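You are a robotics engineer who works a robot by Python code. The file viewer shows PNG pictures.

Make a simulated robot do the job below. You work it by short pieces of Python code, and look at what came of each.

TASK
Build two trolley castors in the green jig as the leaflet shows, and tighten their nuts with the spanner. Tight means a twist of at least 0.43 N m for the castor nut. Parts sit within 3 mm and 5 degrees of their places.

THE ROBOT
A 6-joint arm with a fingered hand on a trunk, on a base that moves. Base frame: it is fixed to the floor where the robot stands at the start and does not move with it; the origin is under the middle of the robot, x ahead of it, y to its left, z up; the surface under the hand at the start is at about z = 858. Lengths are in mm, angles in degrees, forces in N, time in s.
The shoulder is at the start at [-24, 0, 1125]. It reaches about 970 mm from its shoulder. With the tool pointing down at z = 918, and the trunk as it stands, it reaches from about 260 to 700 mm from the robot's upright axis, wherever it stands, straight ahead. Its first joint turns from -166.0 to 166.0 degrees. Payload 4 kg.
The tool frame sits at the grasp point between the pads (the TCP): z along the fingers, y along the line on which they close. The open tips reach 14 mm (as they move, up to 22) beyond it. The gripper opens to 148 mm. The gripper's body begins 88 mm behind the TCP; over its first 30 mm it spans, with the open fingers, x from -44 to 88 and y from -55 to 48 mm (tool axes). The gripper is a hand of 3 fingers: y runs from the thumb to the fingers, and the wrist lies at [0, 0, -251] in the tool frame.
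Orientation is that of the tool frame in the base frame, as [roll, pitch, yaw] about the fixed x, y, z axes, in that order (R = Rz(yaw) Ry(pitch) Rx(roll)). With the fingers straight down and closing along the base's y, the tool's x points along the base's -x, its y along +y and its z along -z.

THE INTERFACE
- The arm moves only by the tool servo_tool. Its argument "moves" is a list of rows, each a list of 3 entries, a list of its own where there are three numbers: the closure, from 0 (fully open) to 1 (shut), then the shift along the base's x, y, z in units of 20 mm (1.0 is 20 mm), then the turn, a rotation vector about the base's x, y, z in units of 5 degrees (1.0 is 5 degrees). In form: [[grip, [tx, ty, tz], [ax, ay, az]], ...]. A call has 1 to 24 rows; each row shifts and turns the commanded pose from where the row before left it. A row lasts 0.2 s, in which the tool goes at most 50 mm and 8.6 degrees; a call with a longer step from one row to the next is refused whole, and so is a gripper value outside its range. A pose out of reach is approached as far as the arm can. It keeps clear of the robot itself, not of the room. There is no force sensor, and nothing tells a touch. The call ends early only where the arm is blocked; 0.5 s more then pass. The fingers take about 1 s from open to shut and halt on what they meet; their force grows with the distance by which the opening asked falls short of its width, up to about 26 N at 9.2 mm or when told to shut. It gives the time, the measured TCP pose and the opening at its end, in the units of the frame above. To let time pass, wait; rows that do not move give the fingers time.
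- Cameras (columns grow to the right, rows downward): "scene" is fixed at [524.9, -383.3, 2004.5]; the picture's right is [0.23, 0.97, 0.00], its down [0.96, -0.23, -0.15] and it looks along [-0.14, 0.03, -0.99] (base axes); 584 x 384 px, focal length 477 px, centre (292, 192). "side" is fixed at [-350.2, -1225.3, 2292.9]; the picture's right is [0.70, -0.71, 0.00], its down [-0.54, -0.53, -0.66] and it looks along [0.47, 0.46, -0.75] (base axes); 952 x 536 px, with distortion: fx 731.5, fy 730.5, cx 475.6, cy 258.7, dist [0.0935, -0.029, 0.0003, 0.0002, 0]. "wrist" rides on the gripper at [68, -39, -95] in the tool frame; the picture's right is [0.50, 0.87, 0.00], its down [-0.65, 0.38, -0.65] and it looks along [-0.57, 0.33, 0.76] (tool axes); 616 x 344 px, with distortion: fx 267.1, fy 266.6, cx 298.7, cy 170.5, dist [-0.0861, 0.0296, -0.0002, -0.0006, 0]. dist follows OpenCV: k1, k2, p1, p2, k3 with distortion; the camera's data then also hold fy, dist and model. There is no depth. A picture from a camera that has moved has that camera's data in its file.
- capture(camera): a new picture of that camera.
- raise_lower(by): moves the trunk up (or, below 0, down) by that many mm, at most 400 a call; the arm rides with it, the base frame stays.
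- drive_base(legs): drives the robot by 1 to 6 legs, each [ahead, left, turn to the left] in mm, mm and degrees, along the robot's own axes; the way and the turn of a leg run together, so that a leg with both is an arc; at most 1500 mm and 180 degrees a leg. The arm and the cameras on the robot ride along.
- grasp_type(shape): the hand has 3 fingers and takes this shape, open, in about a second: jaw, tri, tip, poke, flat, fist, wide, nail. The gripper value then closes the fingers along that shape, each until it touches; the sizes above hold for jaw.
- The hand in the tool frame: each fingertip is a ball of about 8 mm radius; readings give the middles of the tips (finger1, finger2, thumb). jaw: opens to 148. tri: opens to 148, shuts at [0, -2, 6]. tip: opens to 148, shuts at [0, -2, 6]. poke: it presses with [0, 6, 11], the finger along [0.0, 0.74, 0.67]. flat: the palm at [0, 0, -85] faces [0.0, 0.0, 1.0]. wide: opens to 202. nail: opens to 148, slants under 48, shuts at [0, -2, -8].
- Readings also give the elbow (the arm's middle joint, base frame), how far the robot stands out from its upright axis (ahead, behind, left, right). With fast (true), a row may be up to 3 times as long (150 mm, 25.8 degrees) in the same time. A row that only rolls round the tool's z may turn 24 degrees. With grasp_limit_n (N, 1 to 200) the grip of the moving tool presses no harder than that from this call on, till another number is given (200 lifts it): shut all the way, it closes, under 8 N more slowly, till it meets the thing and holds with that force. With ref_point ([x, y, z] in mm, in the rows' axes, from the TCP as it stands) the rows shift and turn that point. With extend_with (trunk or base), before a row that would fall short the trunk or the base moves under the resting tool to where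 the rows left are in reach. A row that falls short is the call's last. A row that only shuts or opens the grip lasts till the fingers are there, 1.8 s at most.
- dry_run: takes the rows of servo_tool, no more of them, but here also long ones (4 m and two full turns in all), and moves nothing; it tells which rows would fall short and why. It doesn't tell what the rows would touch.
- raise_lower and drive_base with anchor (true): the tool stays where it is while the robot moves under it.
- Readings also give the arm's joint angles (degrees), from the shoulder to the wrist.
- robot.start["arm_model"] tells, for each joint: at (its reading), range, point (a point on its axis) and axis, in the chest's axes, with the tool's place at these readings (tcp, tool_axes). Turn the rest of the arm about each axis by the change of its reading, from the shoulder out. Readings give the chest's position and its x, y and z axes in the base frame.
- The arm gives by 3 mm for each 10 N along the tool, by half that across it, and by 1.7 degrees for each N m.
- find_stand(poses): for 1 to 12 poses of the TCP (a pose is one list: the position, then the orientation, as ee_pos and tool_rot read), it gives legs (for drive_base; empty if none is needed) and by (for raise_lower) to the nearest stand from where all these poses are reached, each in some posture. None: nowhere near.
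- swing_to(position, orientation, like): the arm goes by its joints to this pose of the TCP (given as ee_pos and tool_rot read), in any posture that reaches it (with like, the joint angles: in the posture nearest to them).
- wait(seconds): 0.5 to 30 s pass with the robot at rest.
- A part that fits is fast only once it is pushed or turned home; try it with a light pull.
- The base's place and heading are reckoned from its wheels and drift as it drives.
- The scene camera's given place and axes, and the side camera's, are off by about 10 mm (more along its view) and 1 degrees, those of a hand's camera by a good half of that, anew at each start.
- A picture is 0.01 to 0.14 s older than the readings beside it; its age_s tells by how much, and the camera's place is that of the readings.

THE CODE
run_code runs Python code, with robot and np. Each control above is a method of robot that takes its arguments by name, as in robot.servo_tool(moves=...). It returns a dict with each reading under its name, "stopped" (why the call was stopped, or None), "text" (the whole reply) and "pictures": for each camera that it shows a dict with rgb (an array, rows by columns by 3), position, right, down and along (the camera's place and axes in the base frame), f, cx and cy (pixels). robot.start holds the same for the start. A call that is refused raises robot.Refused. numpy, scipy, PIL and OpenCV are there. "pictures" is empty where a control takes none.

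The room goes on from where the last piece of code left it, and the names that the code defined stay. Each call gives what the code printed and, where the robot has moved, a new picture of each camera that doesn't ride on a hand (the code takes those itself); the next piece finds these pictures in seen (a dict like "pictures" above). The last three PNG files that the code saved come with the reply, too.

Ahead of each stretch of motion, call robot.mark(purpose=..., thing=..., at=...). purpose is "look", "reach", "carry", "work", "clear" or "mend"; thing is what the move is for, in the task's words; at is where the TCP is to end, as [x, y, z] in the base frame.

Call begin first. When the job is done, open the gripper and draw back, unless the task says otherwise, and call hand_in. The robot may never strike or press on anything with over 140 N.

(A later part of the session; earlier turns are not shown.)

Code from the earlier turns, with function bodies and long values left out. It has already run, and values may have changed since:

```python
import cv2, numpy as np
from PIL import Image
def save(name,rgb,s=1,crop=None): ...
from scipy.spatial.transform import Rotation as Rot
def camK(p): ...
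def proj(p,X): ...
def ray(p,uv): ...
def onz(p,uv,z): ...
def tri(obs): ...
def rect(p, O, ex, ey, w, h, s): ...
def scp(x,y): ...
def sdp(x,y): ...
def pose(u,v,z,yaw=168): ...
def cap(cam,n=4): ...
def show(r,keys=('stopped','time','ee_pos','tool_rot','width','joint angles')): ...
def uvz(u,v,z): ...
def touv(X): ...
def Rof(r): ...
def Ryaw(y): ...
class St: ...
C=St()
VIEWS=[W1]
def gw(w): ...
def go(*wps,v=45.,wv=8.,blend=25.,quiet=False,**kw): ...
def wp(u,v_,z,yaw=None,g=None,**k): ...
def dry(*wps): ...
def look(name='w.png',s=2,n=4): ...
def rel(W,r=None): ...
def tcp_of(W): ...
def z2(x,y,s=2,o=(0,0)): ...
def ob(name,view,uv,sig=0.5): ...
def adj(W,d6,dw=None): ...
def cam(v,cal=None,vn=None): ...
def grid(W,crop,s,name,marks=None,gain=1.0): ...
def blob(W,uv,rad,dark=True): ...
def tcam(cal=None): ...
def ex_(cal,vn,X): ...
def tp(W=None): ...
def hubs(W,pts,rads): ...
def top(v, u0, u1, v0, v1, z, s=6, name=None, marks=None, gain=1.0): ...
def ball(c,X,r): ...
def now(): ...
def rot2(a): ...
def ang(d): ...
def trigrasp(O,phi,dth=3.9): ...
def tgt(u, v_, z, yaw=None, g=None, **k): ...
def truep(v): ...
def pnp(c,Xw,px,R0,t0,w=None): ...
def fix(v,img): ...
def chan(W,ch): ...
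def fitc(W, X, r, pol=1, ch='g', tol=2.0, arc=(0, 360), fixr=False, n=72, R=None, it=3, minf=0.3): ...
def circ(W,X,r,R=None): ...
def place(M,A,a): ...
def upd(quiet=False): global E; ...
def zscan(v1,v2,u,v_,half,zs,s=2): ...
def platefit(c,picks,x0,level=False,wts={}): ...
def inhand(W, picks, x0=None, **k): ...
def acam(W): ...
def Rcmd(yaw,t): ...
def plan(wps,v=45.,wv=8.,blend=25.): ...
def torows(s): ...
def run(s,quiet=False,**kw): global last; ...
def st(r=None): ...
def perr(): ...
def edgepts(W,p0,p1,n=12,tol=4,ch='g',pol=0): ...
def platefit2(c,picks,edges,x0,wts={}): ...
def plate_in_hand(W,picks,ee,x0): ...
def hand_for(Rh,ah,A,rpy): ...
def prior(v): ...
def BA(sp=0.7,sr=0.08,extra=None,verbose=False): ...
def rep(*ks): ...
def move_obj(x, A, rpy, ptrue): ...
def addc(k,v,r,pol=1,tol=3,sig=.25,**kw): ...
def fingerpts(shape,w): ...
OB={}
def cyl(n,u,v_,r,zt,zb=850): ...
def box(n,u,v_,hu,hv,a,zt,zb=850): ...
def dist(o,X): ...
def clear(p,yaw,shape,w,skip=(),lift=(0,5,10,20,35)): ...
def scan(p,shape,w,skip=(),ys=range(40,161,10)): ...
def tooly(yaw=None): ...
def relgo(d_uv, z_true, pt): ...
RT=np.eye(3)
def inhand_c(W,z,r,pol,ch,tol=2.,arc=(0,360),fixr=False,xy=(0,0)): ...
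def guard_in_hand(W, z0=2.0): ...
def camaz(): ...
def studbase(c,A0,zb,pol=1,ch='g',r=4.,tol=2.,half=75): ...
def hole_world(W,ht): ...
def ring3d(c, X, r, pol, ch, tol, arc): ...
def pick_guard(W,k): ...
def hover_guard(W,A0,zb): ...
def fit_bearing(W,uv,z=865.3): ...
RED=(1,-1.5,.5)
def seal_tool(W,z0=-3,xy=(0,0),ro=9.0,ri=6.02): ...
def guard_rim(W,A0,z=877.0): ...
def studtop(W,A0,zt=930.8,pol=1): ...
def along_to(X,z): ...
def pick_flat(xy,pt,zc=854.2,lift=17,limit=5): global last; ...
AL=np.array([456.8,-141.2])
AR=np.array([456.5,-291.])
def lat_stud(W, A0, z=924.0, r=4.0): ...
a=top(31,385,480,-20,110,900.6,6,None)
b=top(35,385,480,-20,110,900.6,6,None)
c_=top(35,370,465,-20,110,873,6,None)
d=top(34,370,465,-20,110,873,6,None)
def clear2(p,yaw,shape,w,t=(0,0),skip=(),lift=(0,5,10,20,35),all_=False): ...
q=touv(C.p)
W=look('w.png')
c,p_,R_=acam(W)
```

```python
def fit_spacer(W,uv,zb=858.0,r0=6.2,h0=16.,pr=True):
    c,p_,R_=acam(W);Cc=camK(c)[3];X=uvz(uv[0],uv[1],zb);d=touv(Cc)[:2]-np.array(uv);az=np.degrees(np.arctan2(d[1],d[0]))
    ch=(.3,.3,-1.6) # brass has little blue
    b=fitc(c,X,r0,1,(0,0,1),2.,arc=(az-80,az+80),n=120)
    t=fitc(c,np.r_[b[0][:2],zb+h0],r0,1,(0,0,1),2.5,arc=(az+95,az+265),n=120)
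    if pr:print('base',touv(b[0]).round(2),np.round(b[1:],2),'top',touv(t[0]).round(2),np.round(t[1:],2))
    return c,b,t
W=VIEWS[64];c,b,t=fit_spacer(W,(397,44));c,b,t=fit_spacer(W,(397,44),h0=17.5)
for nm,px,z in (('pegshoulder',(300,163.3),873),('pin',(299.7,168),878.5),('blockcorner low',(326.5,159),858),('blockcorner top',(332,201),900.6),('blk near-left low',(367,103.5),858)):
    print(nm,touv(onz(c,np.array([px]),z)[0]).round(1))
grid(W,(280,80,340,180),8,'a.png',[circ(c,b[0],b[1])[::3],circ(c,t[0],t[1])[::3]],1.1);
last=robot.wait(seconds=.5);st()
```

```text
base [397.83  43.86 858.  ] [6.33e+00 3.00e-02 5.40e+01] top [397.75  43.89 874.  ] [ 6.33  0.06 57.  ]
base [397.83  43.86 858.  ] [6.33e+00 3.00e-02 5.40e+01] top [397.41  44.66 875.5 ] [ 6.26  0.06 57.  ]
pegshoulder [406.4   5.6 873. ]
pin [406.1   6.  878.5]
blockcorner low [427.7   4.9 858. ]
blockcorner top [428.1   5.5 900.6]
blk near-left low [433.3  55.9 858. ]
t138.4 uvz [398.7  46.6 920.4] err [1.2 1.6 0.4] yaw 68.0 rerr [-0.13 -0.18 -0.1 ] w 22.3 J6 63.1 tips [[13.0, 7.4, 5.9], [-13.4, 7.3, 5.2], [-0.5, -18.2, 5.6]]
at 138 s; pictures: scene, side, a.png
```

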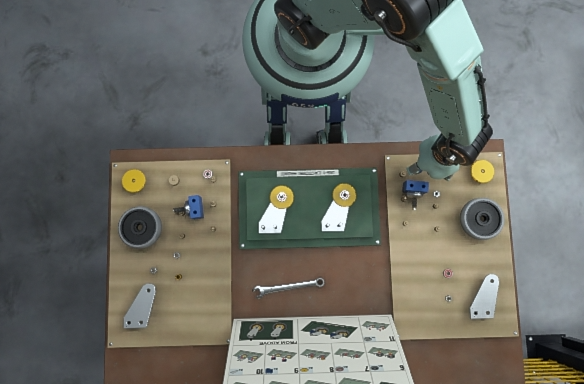

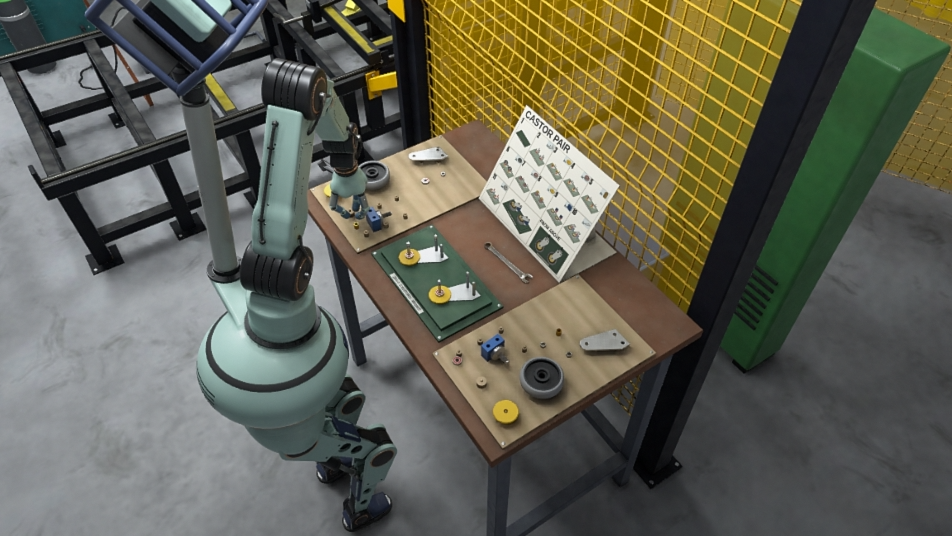

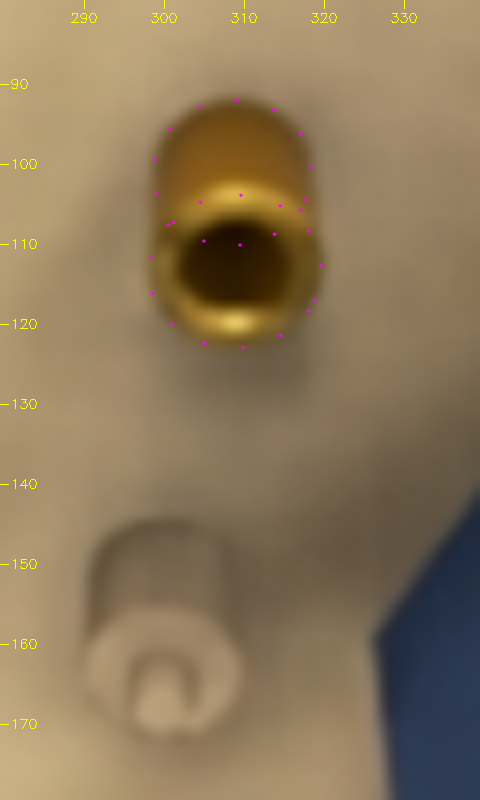

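```python
W=look('w.png');upd()
c,b,t=fit_spacer(W,(397.8,43.9))
ct=tcam();ct['rgb']=W['rgb']
tips=np.array(last['fingertips'])
mk=[]
for T in tips:
    Cc=camK(ct)[3];d=(T-Cc)/np.linalg.norm(T-Cc);e1=np.cross(d,[0,0,1]);e1/=np.linalg.norm(e1);e2=np.cross(d,e1)
    mk.append(np.array([proj(ct,T+8*(np.cos(a)*e1+np.sin(a)*e2)) for a in np.linspace(0,6.28,24)]))
grid(W,(250,80,380,210),6,'a.png',mk,1.1)
OB['peg0']=('c',406.3,5.7,6.8,850,873);OB['pin0']=('c',406.3,5.7,2.5,850,878.5);OB['blL']=('b',442.5,29.3,12,25.5,-6.0,850,901)
for t in ((0,0),(-3,-2),(-5,-4)):
    print(t,[(y,)+clear2((397.8,43.9,876.5),y,'jaw',18,t,skip=('spL',)) for y in range(52,81,4)])
```

```text
view 65
true [398.87  45.95 919.96] E [ 1.37  0.95 -0.04] cam-ee [ 0.4 -1.2 -0.9] rot [-0.06 -0.08 -0.1 ]
base [397.82  43.81 858.  ] [6.28e+00 4.00e-02 5.40e+01] top [397.6   43.93 874.  ] [ 6.3   0.06 57.  ]
(0, 0) [(52, -1.5, 'pin0'), (56, -2.4, 'pin0'), (60, -2.8, 'pin0'), (64, -2.6, 'pin0'), (68, -1.9, 'pin0'), (72, -0.8, 'pin0'), (76, -1.6, 'blL'), (80, -4.5, 'blL')]
(-3, -2) [(52, -0.2, 'pin0'), (56, -0.9, 'pin0'), (60, -1.2, 'pin0'), (64, -1.1, 'pin0'), (68, -0.5, 'pin0'), (72, 0.5, 'pin0'), (76, -0.1, 'blL'), (80, -2.6, 'blL')]
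(-5, -4) [(52, 0.5, 'blL'), (56, 0.2, 'pin0'), (60, -0.0, 'pin0'), (64, 0.1, 'pin0'), (68, 0.6, 'pin0'), (72, 1.5, 'pin0'), (76, 1.6, 'blL'), (80, -0.5, 'blL')]
at 138 s; pictures: w.png, a.png
```

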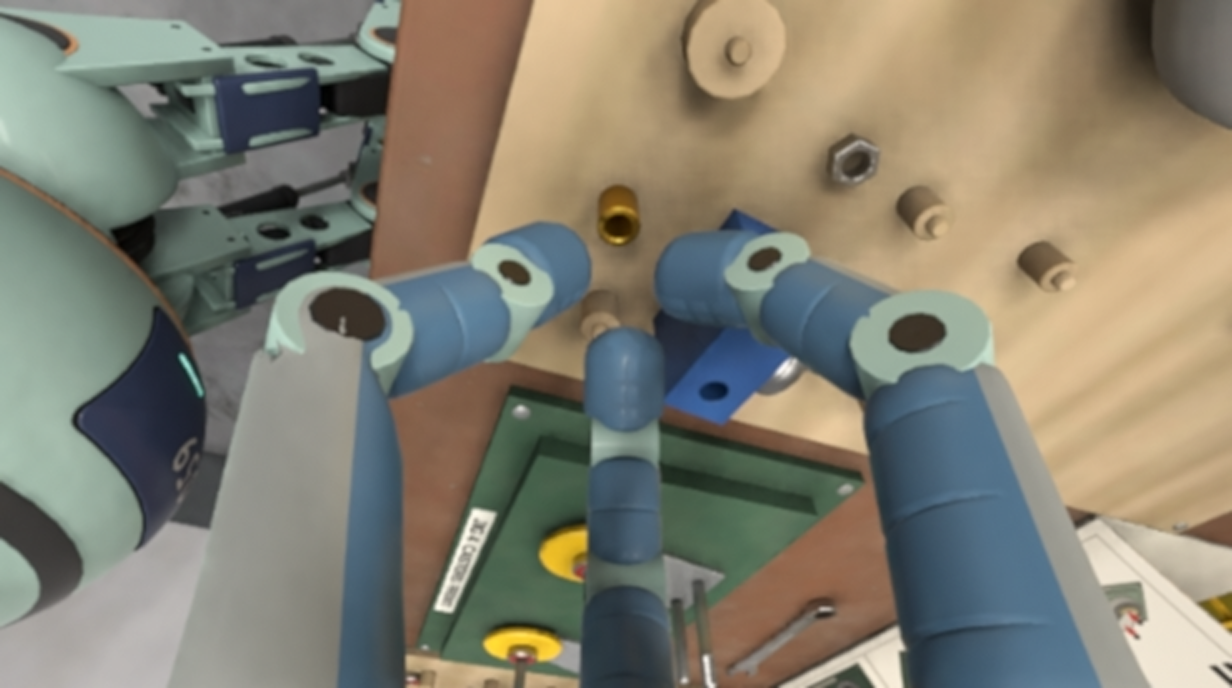

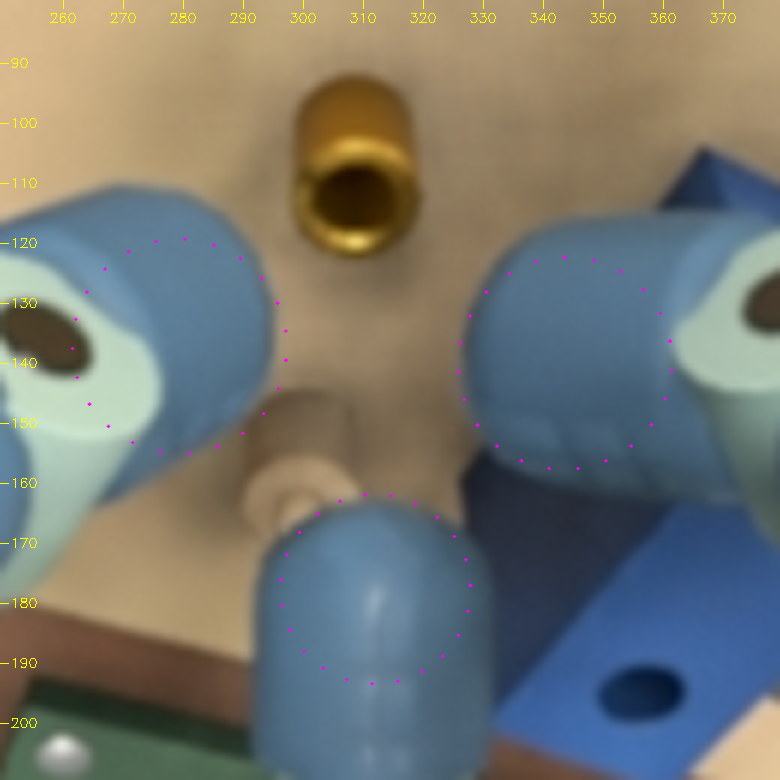

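```python
def tcp_for(X,tp_,yaw,t=(0,0)):
    # uvz of the TCP that puts tool point tp_ at X (uvz)
    return np.array(X,float)-touv(Rcmd(yaw,np.array(t,float)).apply(np.array(tp_,float)))
GC=np.array([-.2,-1.7,5.6]);T0=(-4,-2.5)
goal=tcp_for((397.75,43.85,871),GC,72,T0);print(goal)
go(tgt(goal[0],goal[1],892,72,gw(24.5),t=T0,v=8))
W=look('w.png');upd()
c,b,t=fit_spacer(W,(397.8,43.9))
c,p_,R_=acam(W);print('grip centre',touv(p_+R_@GC).round(2))
grid(W,(250,80,380,210),6,'a.png',[circ(c,b[0],b[1])[::3],circ(c,t[0],t[1])[::3]],1.1);
```

```text
[399.21599142  44.25682194 876.65467639]
t139.6 uvz [398.9  44.1 893.5] err [1.  0.7 1.5] yaw 72.0 rerr [-0.02 -0.17 -0.19] w 24.8 J6 71.9 tips [[17.5, 10.4, 6.1], [-17.0, 10.3, 4.9], [0.3, -19.9, 5.4]]
view 66
true [398.6   45.06 892.17] E [0.75 1.75 0.13] cam-ee [-0.6  2.  -2.7] rot [ 0.03 -0.18 -0.04]
base [397.93  44.74 858.  ] [6.35e+00 5.00e-02 5.40e+01] top [397.74  44.91 874.  ] [ 6.08  0.1  57.  ]
grip centre [397.15  44.66 886.51]
at 140 s; pictures: scene, side, w.png, a.png
```

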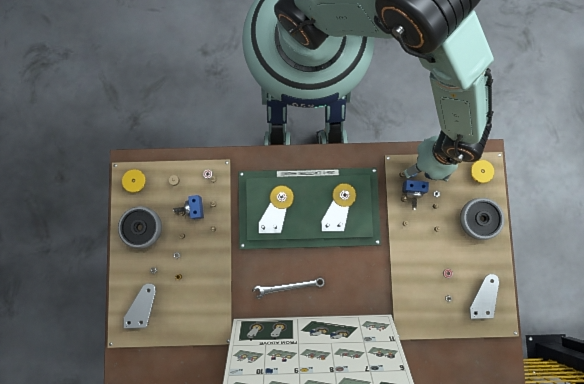

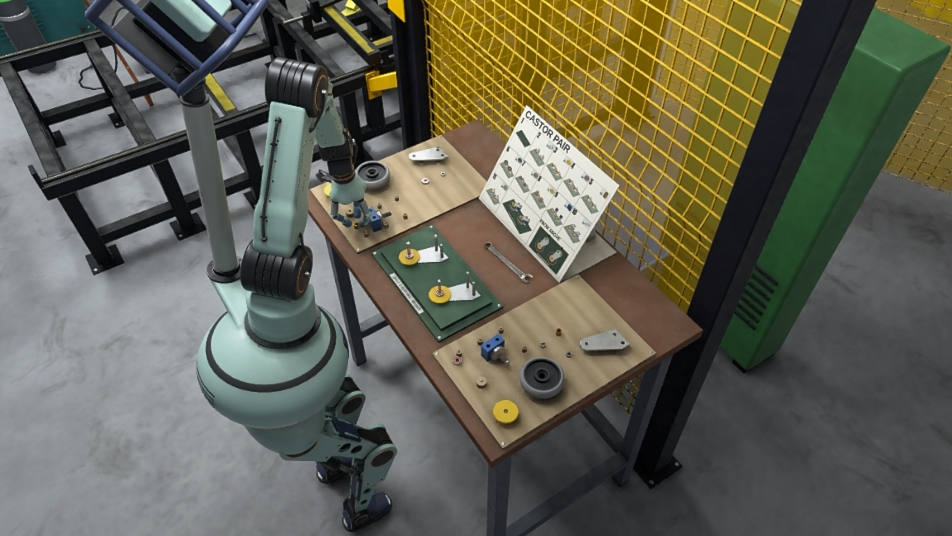

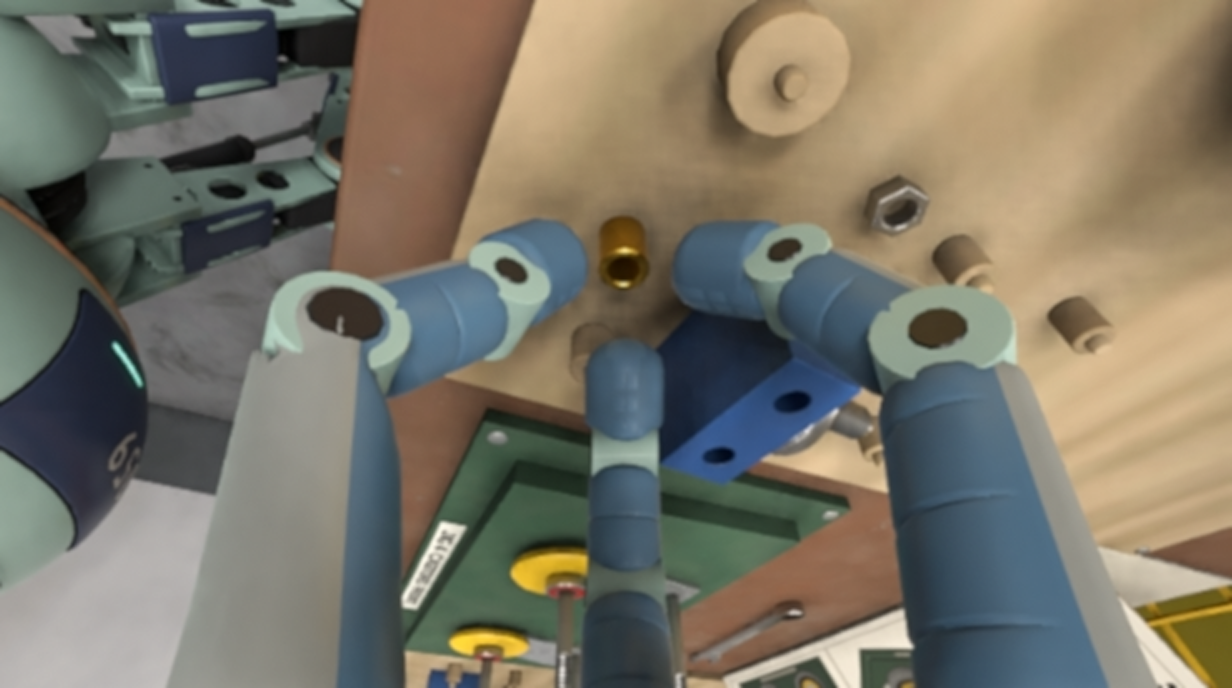

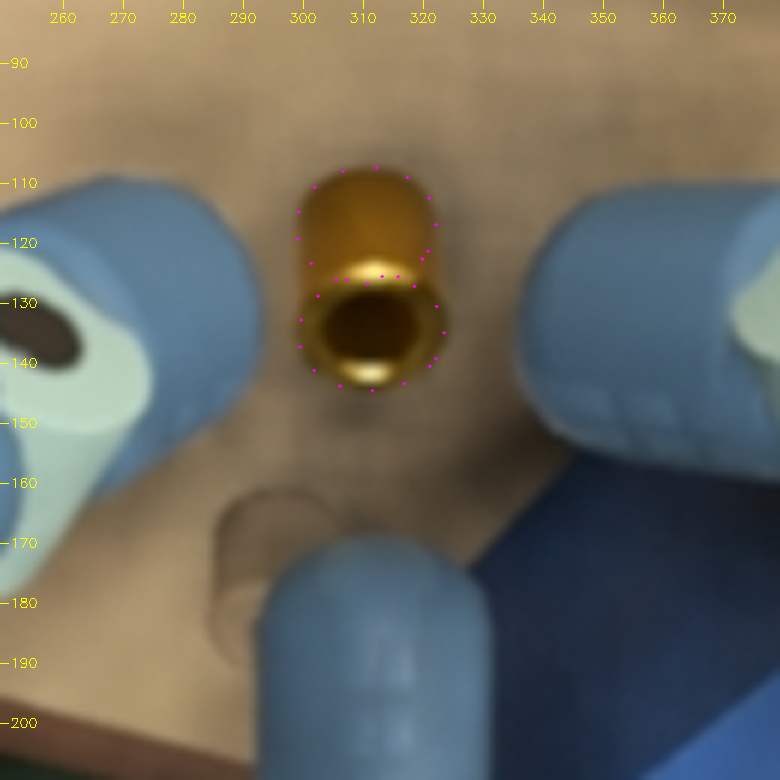

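```python
q=touv(C.p)+[-.1,.1,0]
go(wp(q[0],q[1],884,72,gw(20.5),v=4,b=1),wp(q[0],q[1],876.3,72,gw(20.5),v=3));Wa=look(None);upd()
def spacer_tool(W,z0=2.5,xy=(0,0),tilt=None,r=6.3,h=16.):
    ct=tcam();ct['rgb']=W['rgb'];X=np.array([*xy,z0],float)
    t=fitc(ct,X,4.3,1,'g',2.,R=RT,n=90)
    return ct,t
c,b,t=fit_spacer(Wa,(397.8,44.5))
grid(Wa,(250,80,380,210),6,'a.png',[circ(c,b[0],b[1])[::3],circ(c,t[0],t[1])[::3]],1.1);
```

```text
t140.8 uvz [398.4  44.  877.5] err [0.6 0.6 1.2] yaw 72.0 rerr [-0.02 -0.17 -0.19] w 21.1 J6 73.9 tips [[15.6, 9.0, 5.7], [-16.1, 9.4, 5.0], [0.4, -18.1, 5.6]]
view 67
true [399.03  44.64 876.79] E [1.28 1.23 0.49] cam-ee [ 1.3  1.2 -1.4] rot [ 0.04 -0.12 -0.21]
base [398.06  44.32 858.  ] [ 6.11  0.06 54.  ] top [397.8   43.54 874.  ] [ 5.87  0.15 57.  ]
at 141 s; pictures: scene, side, a.png
```

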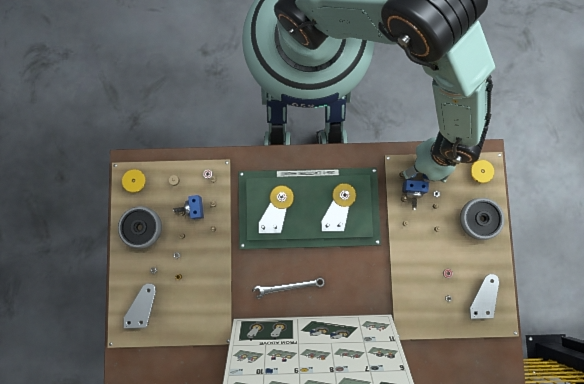

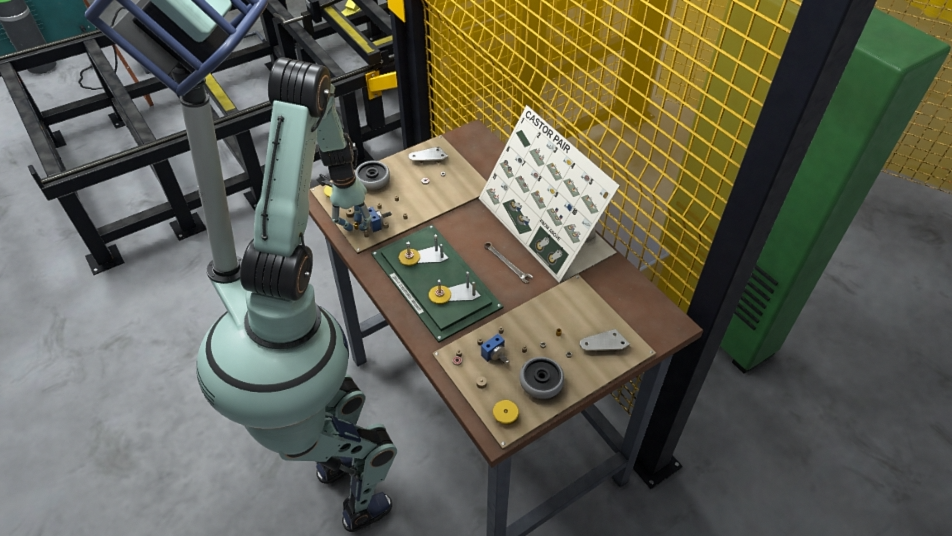

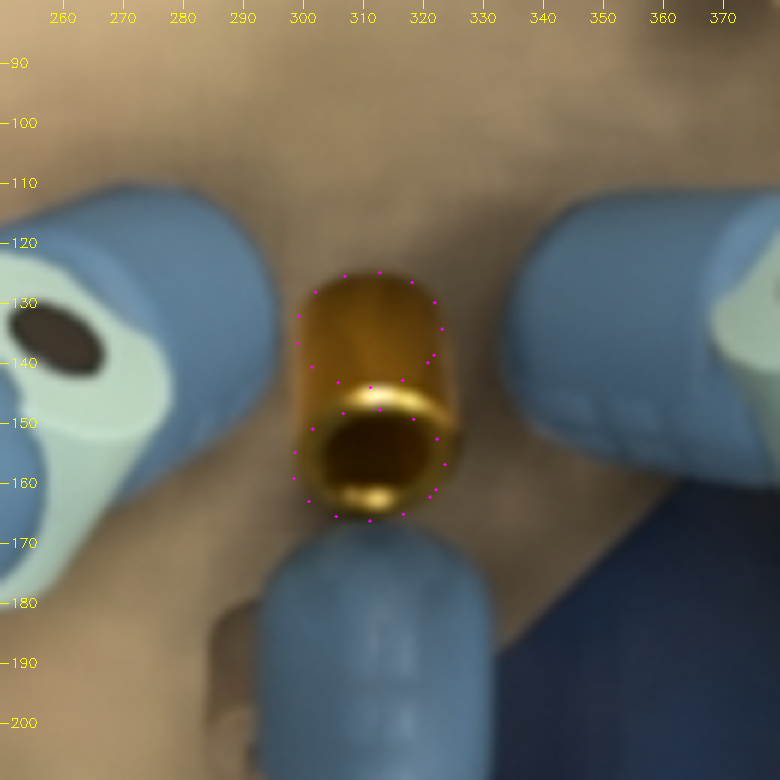

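```python
go(dict(g=gw(9)));Wa=look(None)
robot.mark(purpose='carry',thing='brass spacer',at=list(uvz(*AL,906)))
q=touv(C.p)
go(wp(q[0],q[1],882,v=3,b=.1),wp(q[0],q[1],900,v=8));Wb=look(None)
Image.fromarray(np.hstack([grid(W,(265,100,365,200),6,None,None,1.2) for W in(Wa,Wb)])).save('a.png')
```

```text
t141.7 uvz [398.3  44.  877.7] err [0.5 0.6 1.4] yaw 72.0 rerr [-0.02 -0.17 -0.19] w 10.6 J6 73.8 tips [[9.8, 6.3, 5.1], [-11.3, 6.2, 5.0], [-0.1, -12.3, 5.6]]
view 68
t143.2 uvz [398.6  44.5 899.7] err [ 0.8  1.1 -0.3] yaw 72.0 rerr [-0.02 -0.17 -0.19] w 10.8 J6 71.0 tips [[9.8, 6.3, 5.1], [-11.3, 6.2, 5.0], [0.5, -11.8, 5.2]]
view 69
at 143 s; pictures: scene, side, a.png
```

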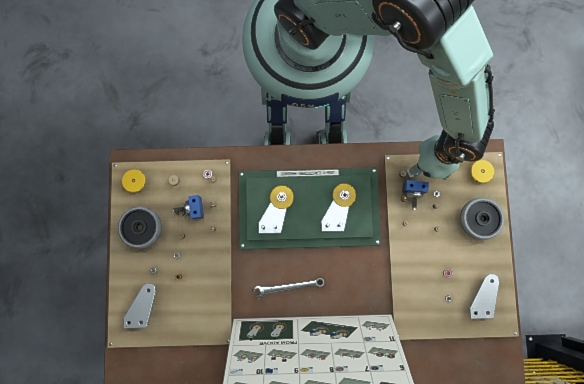

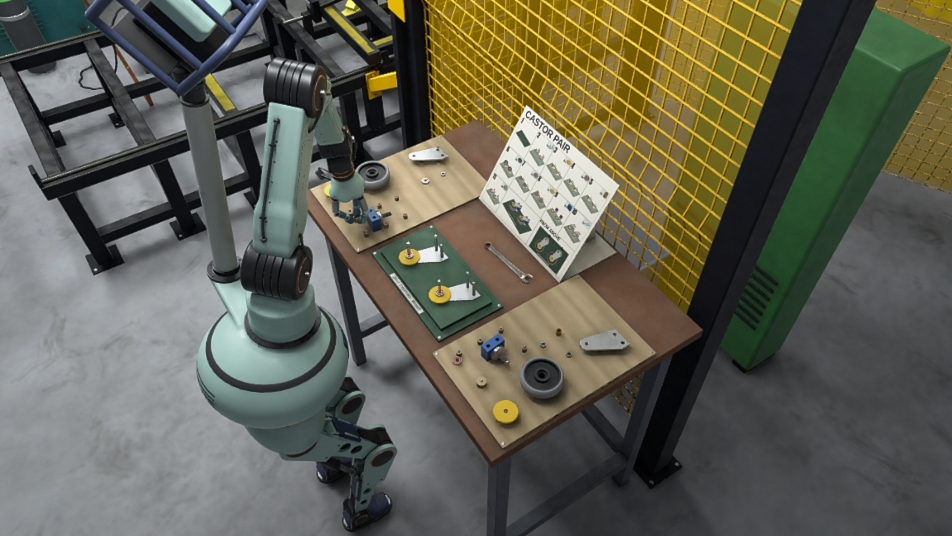

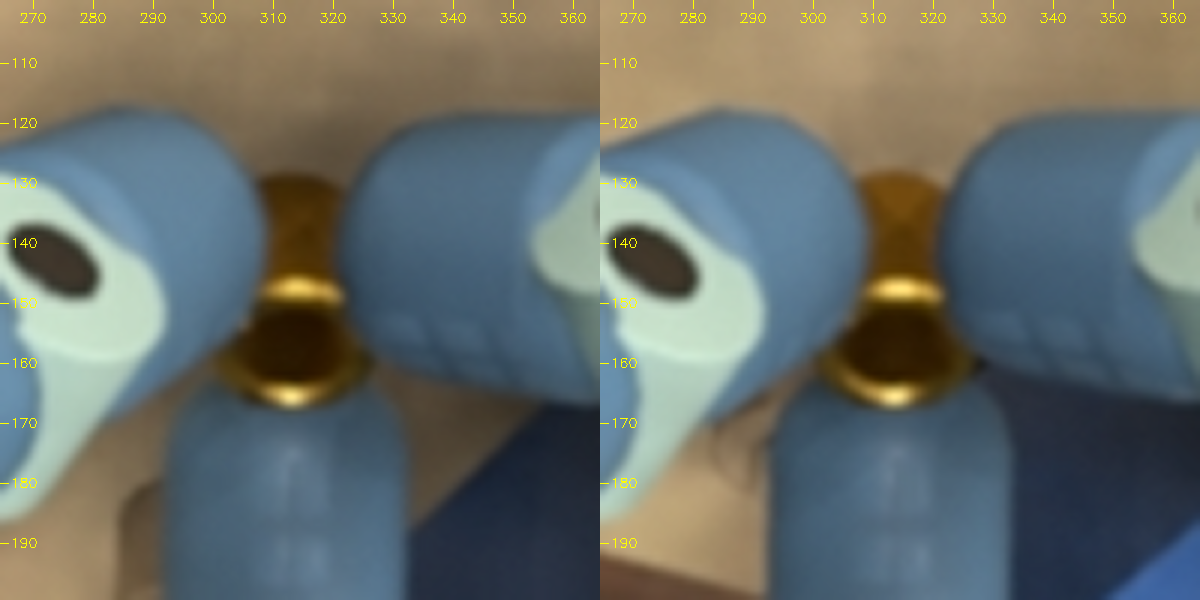

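```python
def spacer_tool(W,zt=2.7,r=6.3,h=16.,pr=True):
    ct=tcam();ct['rgb']=W['rgb'];a0=np.degrees(np.arctan2(*camK(ct)[3][[1,0]]))
    t=fitc(ct,np.array([0,0,zt]),r,1,(-.5,-.2,1),2.,arc=(a0+115,a0+245),R=RT,n=120,fixr=True)
    b=fitc(ct,np.array([0,0,zt+h]),r,0,(1,0,-1),2.,arc=(a0-28,a0+28),R=RT,n=180,fixr=True)
    if pr:print('top',t[0].round(2),np.round(t[2:],2),'base',b[0].round(2),np.round(b[2:],2))
    return ct,t[0],b[0]
ct,t,b=spacer_tool(Wb)
q=touv(C.p)
go(wp(q[0],q[1],930,72,v=20,b=12,t=T0),wp(425,-50,975,70,b=25,t=(0,0)),wp(AL[0]-1,AL[1]-1,975,68,b=12,t=(0,0)),wp(AL[0]-1,AL[1]-1,962,68,v=10,t=(0,0)))
W=look('w.png');upd();ct,t,b=spacer_tool(W)
c,p_,R_=acam(W)
print('rim',guard_rim(W,AL,879),'spacer base',hole_world(W,b))
grid(W,(250,60,380,190),6,'a.png',[circ(c,uvz(*AL,930.5),3.1)[::3],circ(c,uvz(*AL,887.3),9)[::2],circ(ct,t,6.3,RT)[::2],circ(ct,b,6.3,RT)[::2]],1.1);
```

```text
top [-0.19 -0.03  2.7 ] [ 0.06 44.  ] base [-0.87  0.35 18.7 ] [ 0.16 28.  ]
t145.1 uvz [ 460.2 -142.8  960.8] err [ 4.4 -0.6 -1.2] yaw 68.0 rerr [ 0.25  0.26 -0.1 ] w 9.9 J6 24.1 tips [[11.4, 5.7, 6.1], [-11.3, 6.2, 5.0], [0.3, -13.4, 6.3]]
view 70
true [ 459.77 -142.31  961.01] E [ 3.97 -0.11 -0.99] cam-ee [-0.9  0.9  0.4] rot [ 0.3   0.19 -0.1 ]
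top [ 0.38 -0.64  2.7 ] [ 0.12 44.  ] base [-0.23 -0.22 18.7 ] [ 0.09 28.  ]
rim (array([ 455.51766045, -141.14233576]), array([ 455.79691194, -141.18199338])) spacer base (array([ 459.44381247, -142.39962698,  942.31500571]), array([ 459.76945086, -142.30703801,  961.01476227]))
at 145 s; pictures: scene, side, w.png, a.png
```

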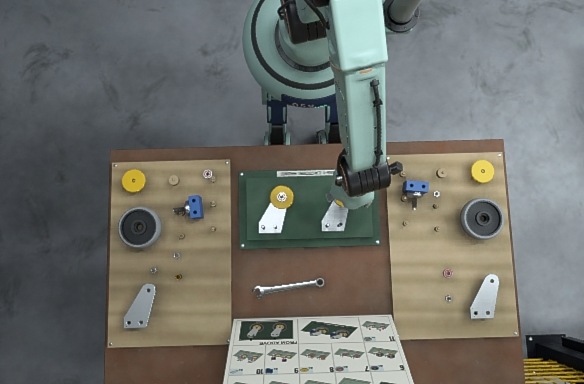

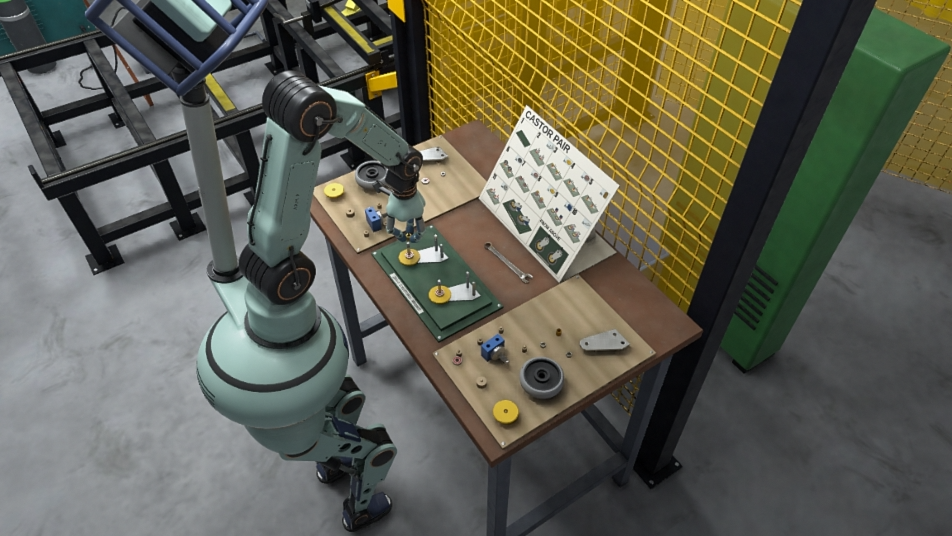

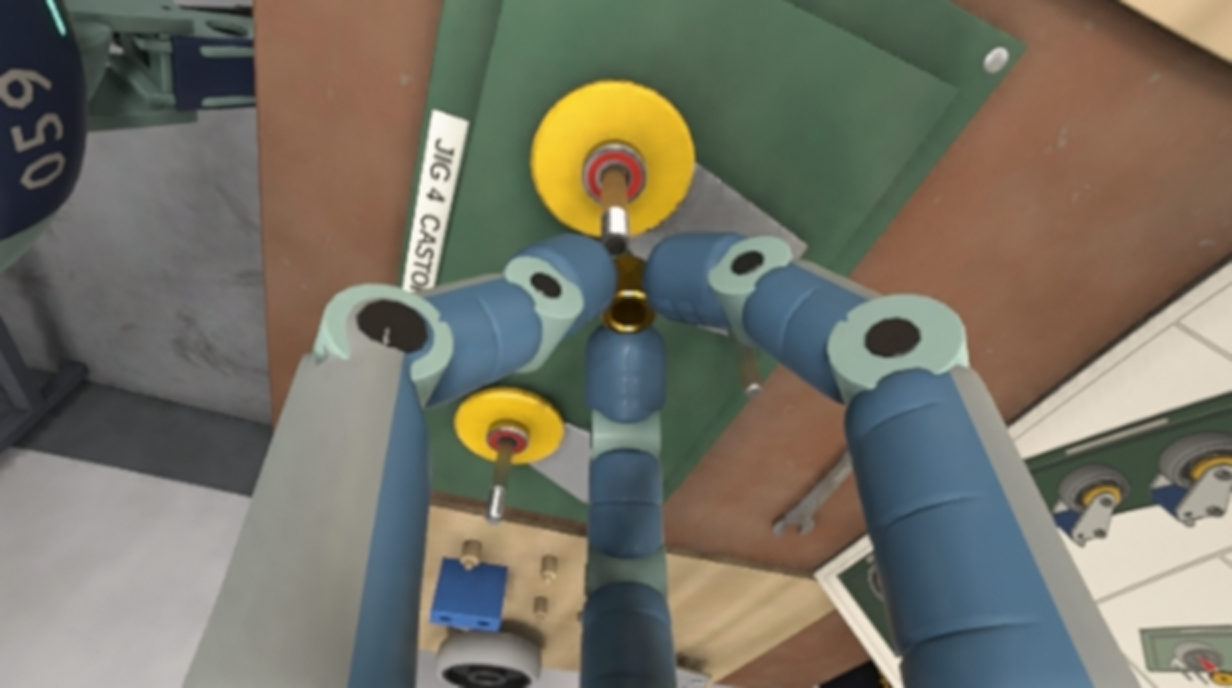

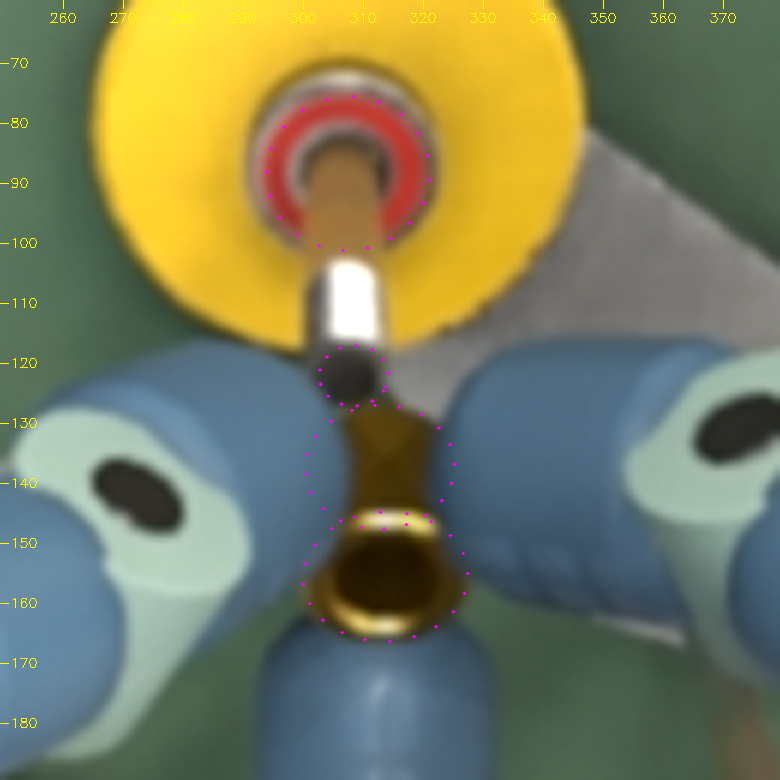

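```python
def axle_seal(W,A0,z=887.3,pr=True):
    c,p_,R_=acam(W);az=camaz()
    o=fitc(c,uvz(*A0,z),9.0,-1,RED,2.2,arc=(az-140,az+140));i=fitc(c,o[0],6.02,1,RED,1.2,arc=(az-120,az+120))
    if pr:print('seal',touv(o[0]).round(2),np.round(o[1:],2),touv(i[0]).round(2),np.round(i[1:],2))
    return (touv(o[0])[:2]+touv(i[0])[:2])/2
A=axle_seal(W,AL);print(studtop(W,A))
q=touv(C.p)+[-1.5,.8,0]
go(wp(q[0],q[1],954,v=4))
W=look(None);upd();ct,t,b=spacer_tool(W,3.2);A=axle_seal(W,AL)
c,p_,R_=acam(W)
print('spacer base',hole_world(W,b),'d',A-hole_world(W,b)[0][:2])
grid(W,(250,60,380,190),6,'a.png',[circ(c,uvz(*A,930.5),3.1)[::3],circ(c,uvz(*A,887.3),9)[::2],circ(ct,t,6.3,RT)[::2],circ(ct,b,6.3,RT)[::2]],1.1);
```

```text
seal [ 456.28 -141.27  887.3 ] [8.97e+00 4.00e-02 5.60e+01] [ 456.1  -141.22  887.3 ] [ 6.06  0.05 48.  ]
(array([ 455.94780458, -140.71592745]), 0.15881455415871826)
t146.2 uvz [ 456.2 -140.   954.1] err [1.9 1.4 0.1] yaw 68.0 rerr [0.13 0.18 0.  ] w 10.0 J6 25.0 tips [[11.4, 5.7, 6.1], [-11.3, 6.2, 5.0], [0.5, -11.6, 5.9]]
view 71
true [ 456.69 -139.98  953.65] E [ 2.39  1.42 -0.35] cam-ee [ 1.   0.1 -0.9] rot [0.18 0.14 0.04]
top [-0.15 -0.38  3.2 ] [ 0.05 44.  ] base [-1.26 -0.02 19.2 ] [ 0.11 28.  ]
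seal [ 457.01 -141.27  887.3 ] [ 8.98  0.07 56.  ] [ 456.89 -141.31  887.3 ] [ 6.11  0.05 48.  ]
spacer base (array([ 456.40139348, -141.15816002,  934.44818456]), array([ 456.691676  , -139.97713045,  953.65134008])) d [ 0.54825301 -0.13167386]
at 146 s; pictures: scene, side, a.png
```

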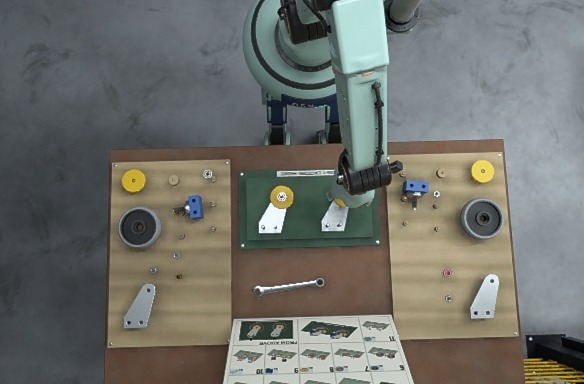

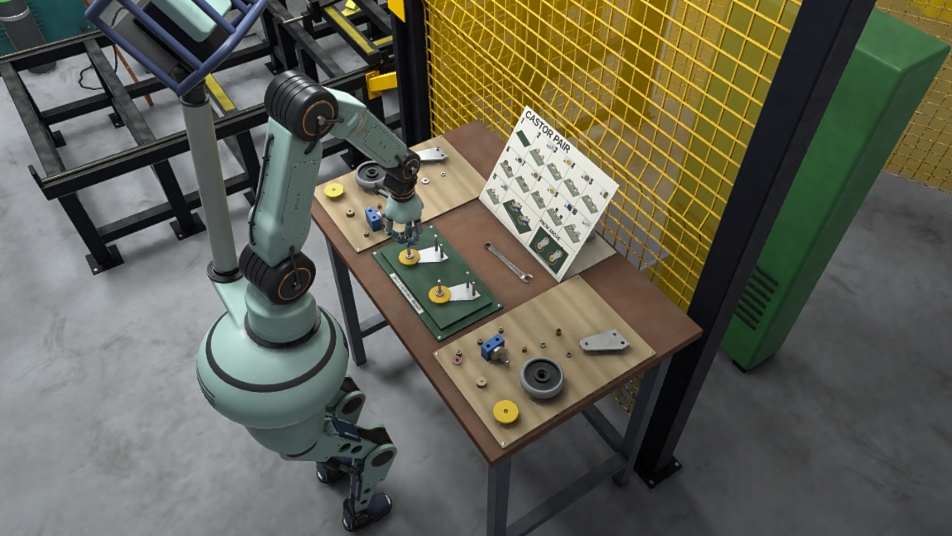

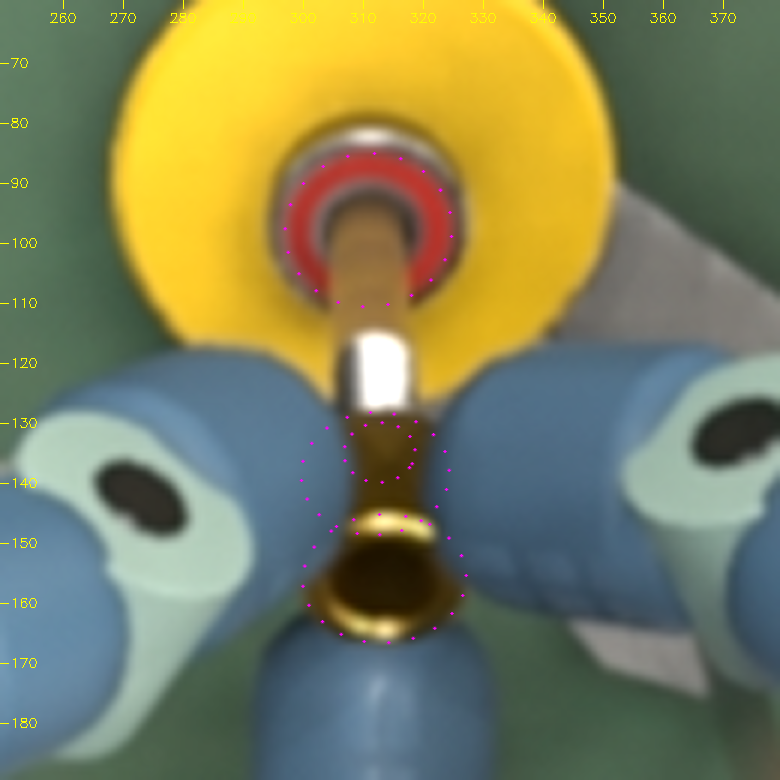

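```python
q=touv(C.p)+[.6,.1,0]
go(wp(q[0],q[1],951.5,v=2.5,b=.1),wp(q[0],q[1],938,v=3));W=look(None);upd();ct,t,b=spacer_tool(W,3.2)
grid(W,(250,80,380,190),6,'a.png',None,1.1);
```

```text
t147.9 uvz [ 455.6 -140.1  937.1] err [ 0.7  1.2 -0.9] yaw 68.0 rerr [0.13 0.18 0.  ] w 10.6 J6 25.2 tips [[12.2, 6.4, 5.9], [-11.9, 6.6, 6.1], [-0.4, -13.2, 5.4]]
view 72
true [ 456.19 -139.93  936.91] E [ 1.29  1.37 -1.09] cam-ee [ 1.2  0.3 -0.4] rot [ 0.24  0.16 -0.01]
top [-0.23  0.28  3.2 ] [ 0.14 44.  ] base [ 0.12  0.64 19.2 ] [ 0.12 28.  ]
at 148 s; pictures: scene, side, a.png
```

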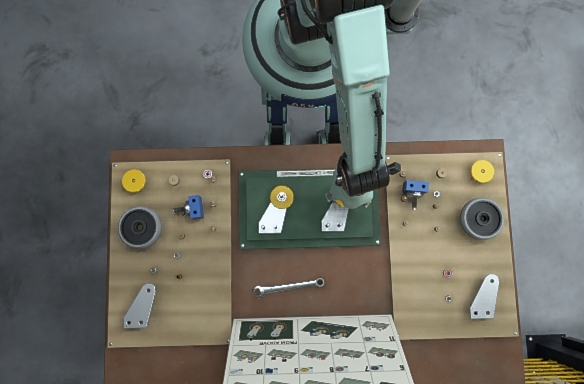

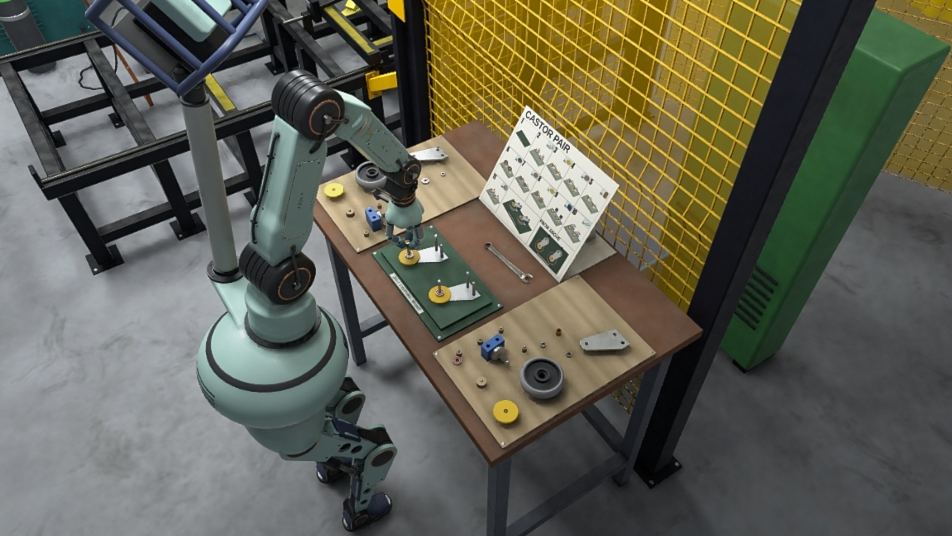

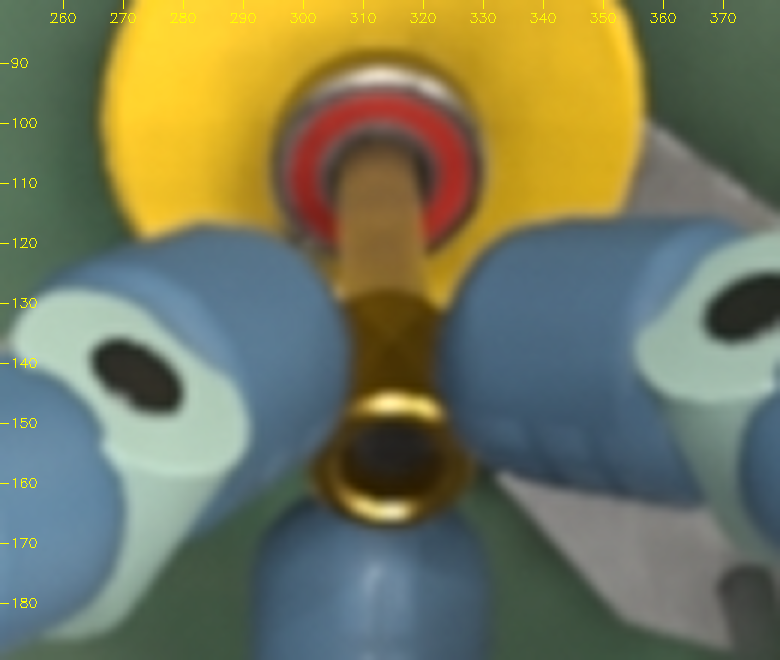

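```python
q=touv(C.p)
go(wp(q[0],q[1],913,v=10,b=2),wp(q[0],q[1],906.8,v=4))
robot.mark(purpose='clear',thing='brass spacer',at=list(uvz(*AL,955)))
go(dict(g=gw(25)));Wa=look(None)
OB.pop('spL');OB['spLa']=('c',*AL,6.3,870,903.5)
robot.mark(purpose='reach',thing='brass spacer',at=list(uvz(638,-536,874)))
go(wp(q[0],q[1],960,68,v=25,b=12),wp(560,-380,975,48,b=40),wp(637,-536,935,35,b=20),wp(637,-536,897,35,v=15))
W=look('w.png');upd()
c,b,t=fit_spacer(W,(638,-536))
Image.fromarray(np.hstack([grid(Wa,(250,80,380,210),5,None,None,1.1),grid(W,(250,80,380,210),5,None,[circ(c,b[0],b[1])[::3],circ(c,t[0],t[1])[::3]],1.1)])).save('a.png')
```

```text
t149.2 uvz [ 455.7 -139.6  905.6] err [ 0.8  1.7 -1.2] yaw 68.0 rerr [0.13 0.18 0.  ] w 10.6 J6 25.7 tips [[10.9, 6.1, 6.5], [-10.5, 5.4, 4.7], [0.6, -11.9, 5.3]]
t150.2 uvz [ 455.9 -139.5  905.8] err [ 1.   1.8 -1. ] yaw 68.0 rerr [0.13 0.18 0.  ] w 24.5 J6 25.7 tips [[17.9, 9.3, 5.7], [-16.8, 10.4, 4.0], [-0.3, -20.0, 5.9]]
view 73
t153.5 uvz [ 635.9 -533.9  895.2] err [-1.1  2.1 -1.8] yaw 35.0 rerr [ 0.29 -0.13 -0.1 ] w 24.9 J6 8.4 tips [[17.9, 9.3, 5.7], [-17.7, 9.4, 4.8], [-0.3, -20.0, 5.9]]
view 74
true [ 636.7  -533.68  895.89] E [-0.3   2.32 -1.11] cam-ee [1.5 0.4 1.4] rot [ 0.24 -0.03 -0.17]
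base [ 636.77 -538.29  858.  ] [6.34e+00 4.00e-02 5.40e+01] top [ 636.81 -537.78  874.  ] [ 6.24  0.18 57.  ]
at 153 s; pictures: scene, side, w.png, a.png
```

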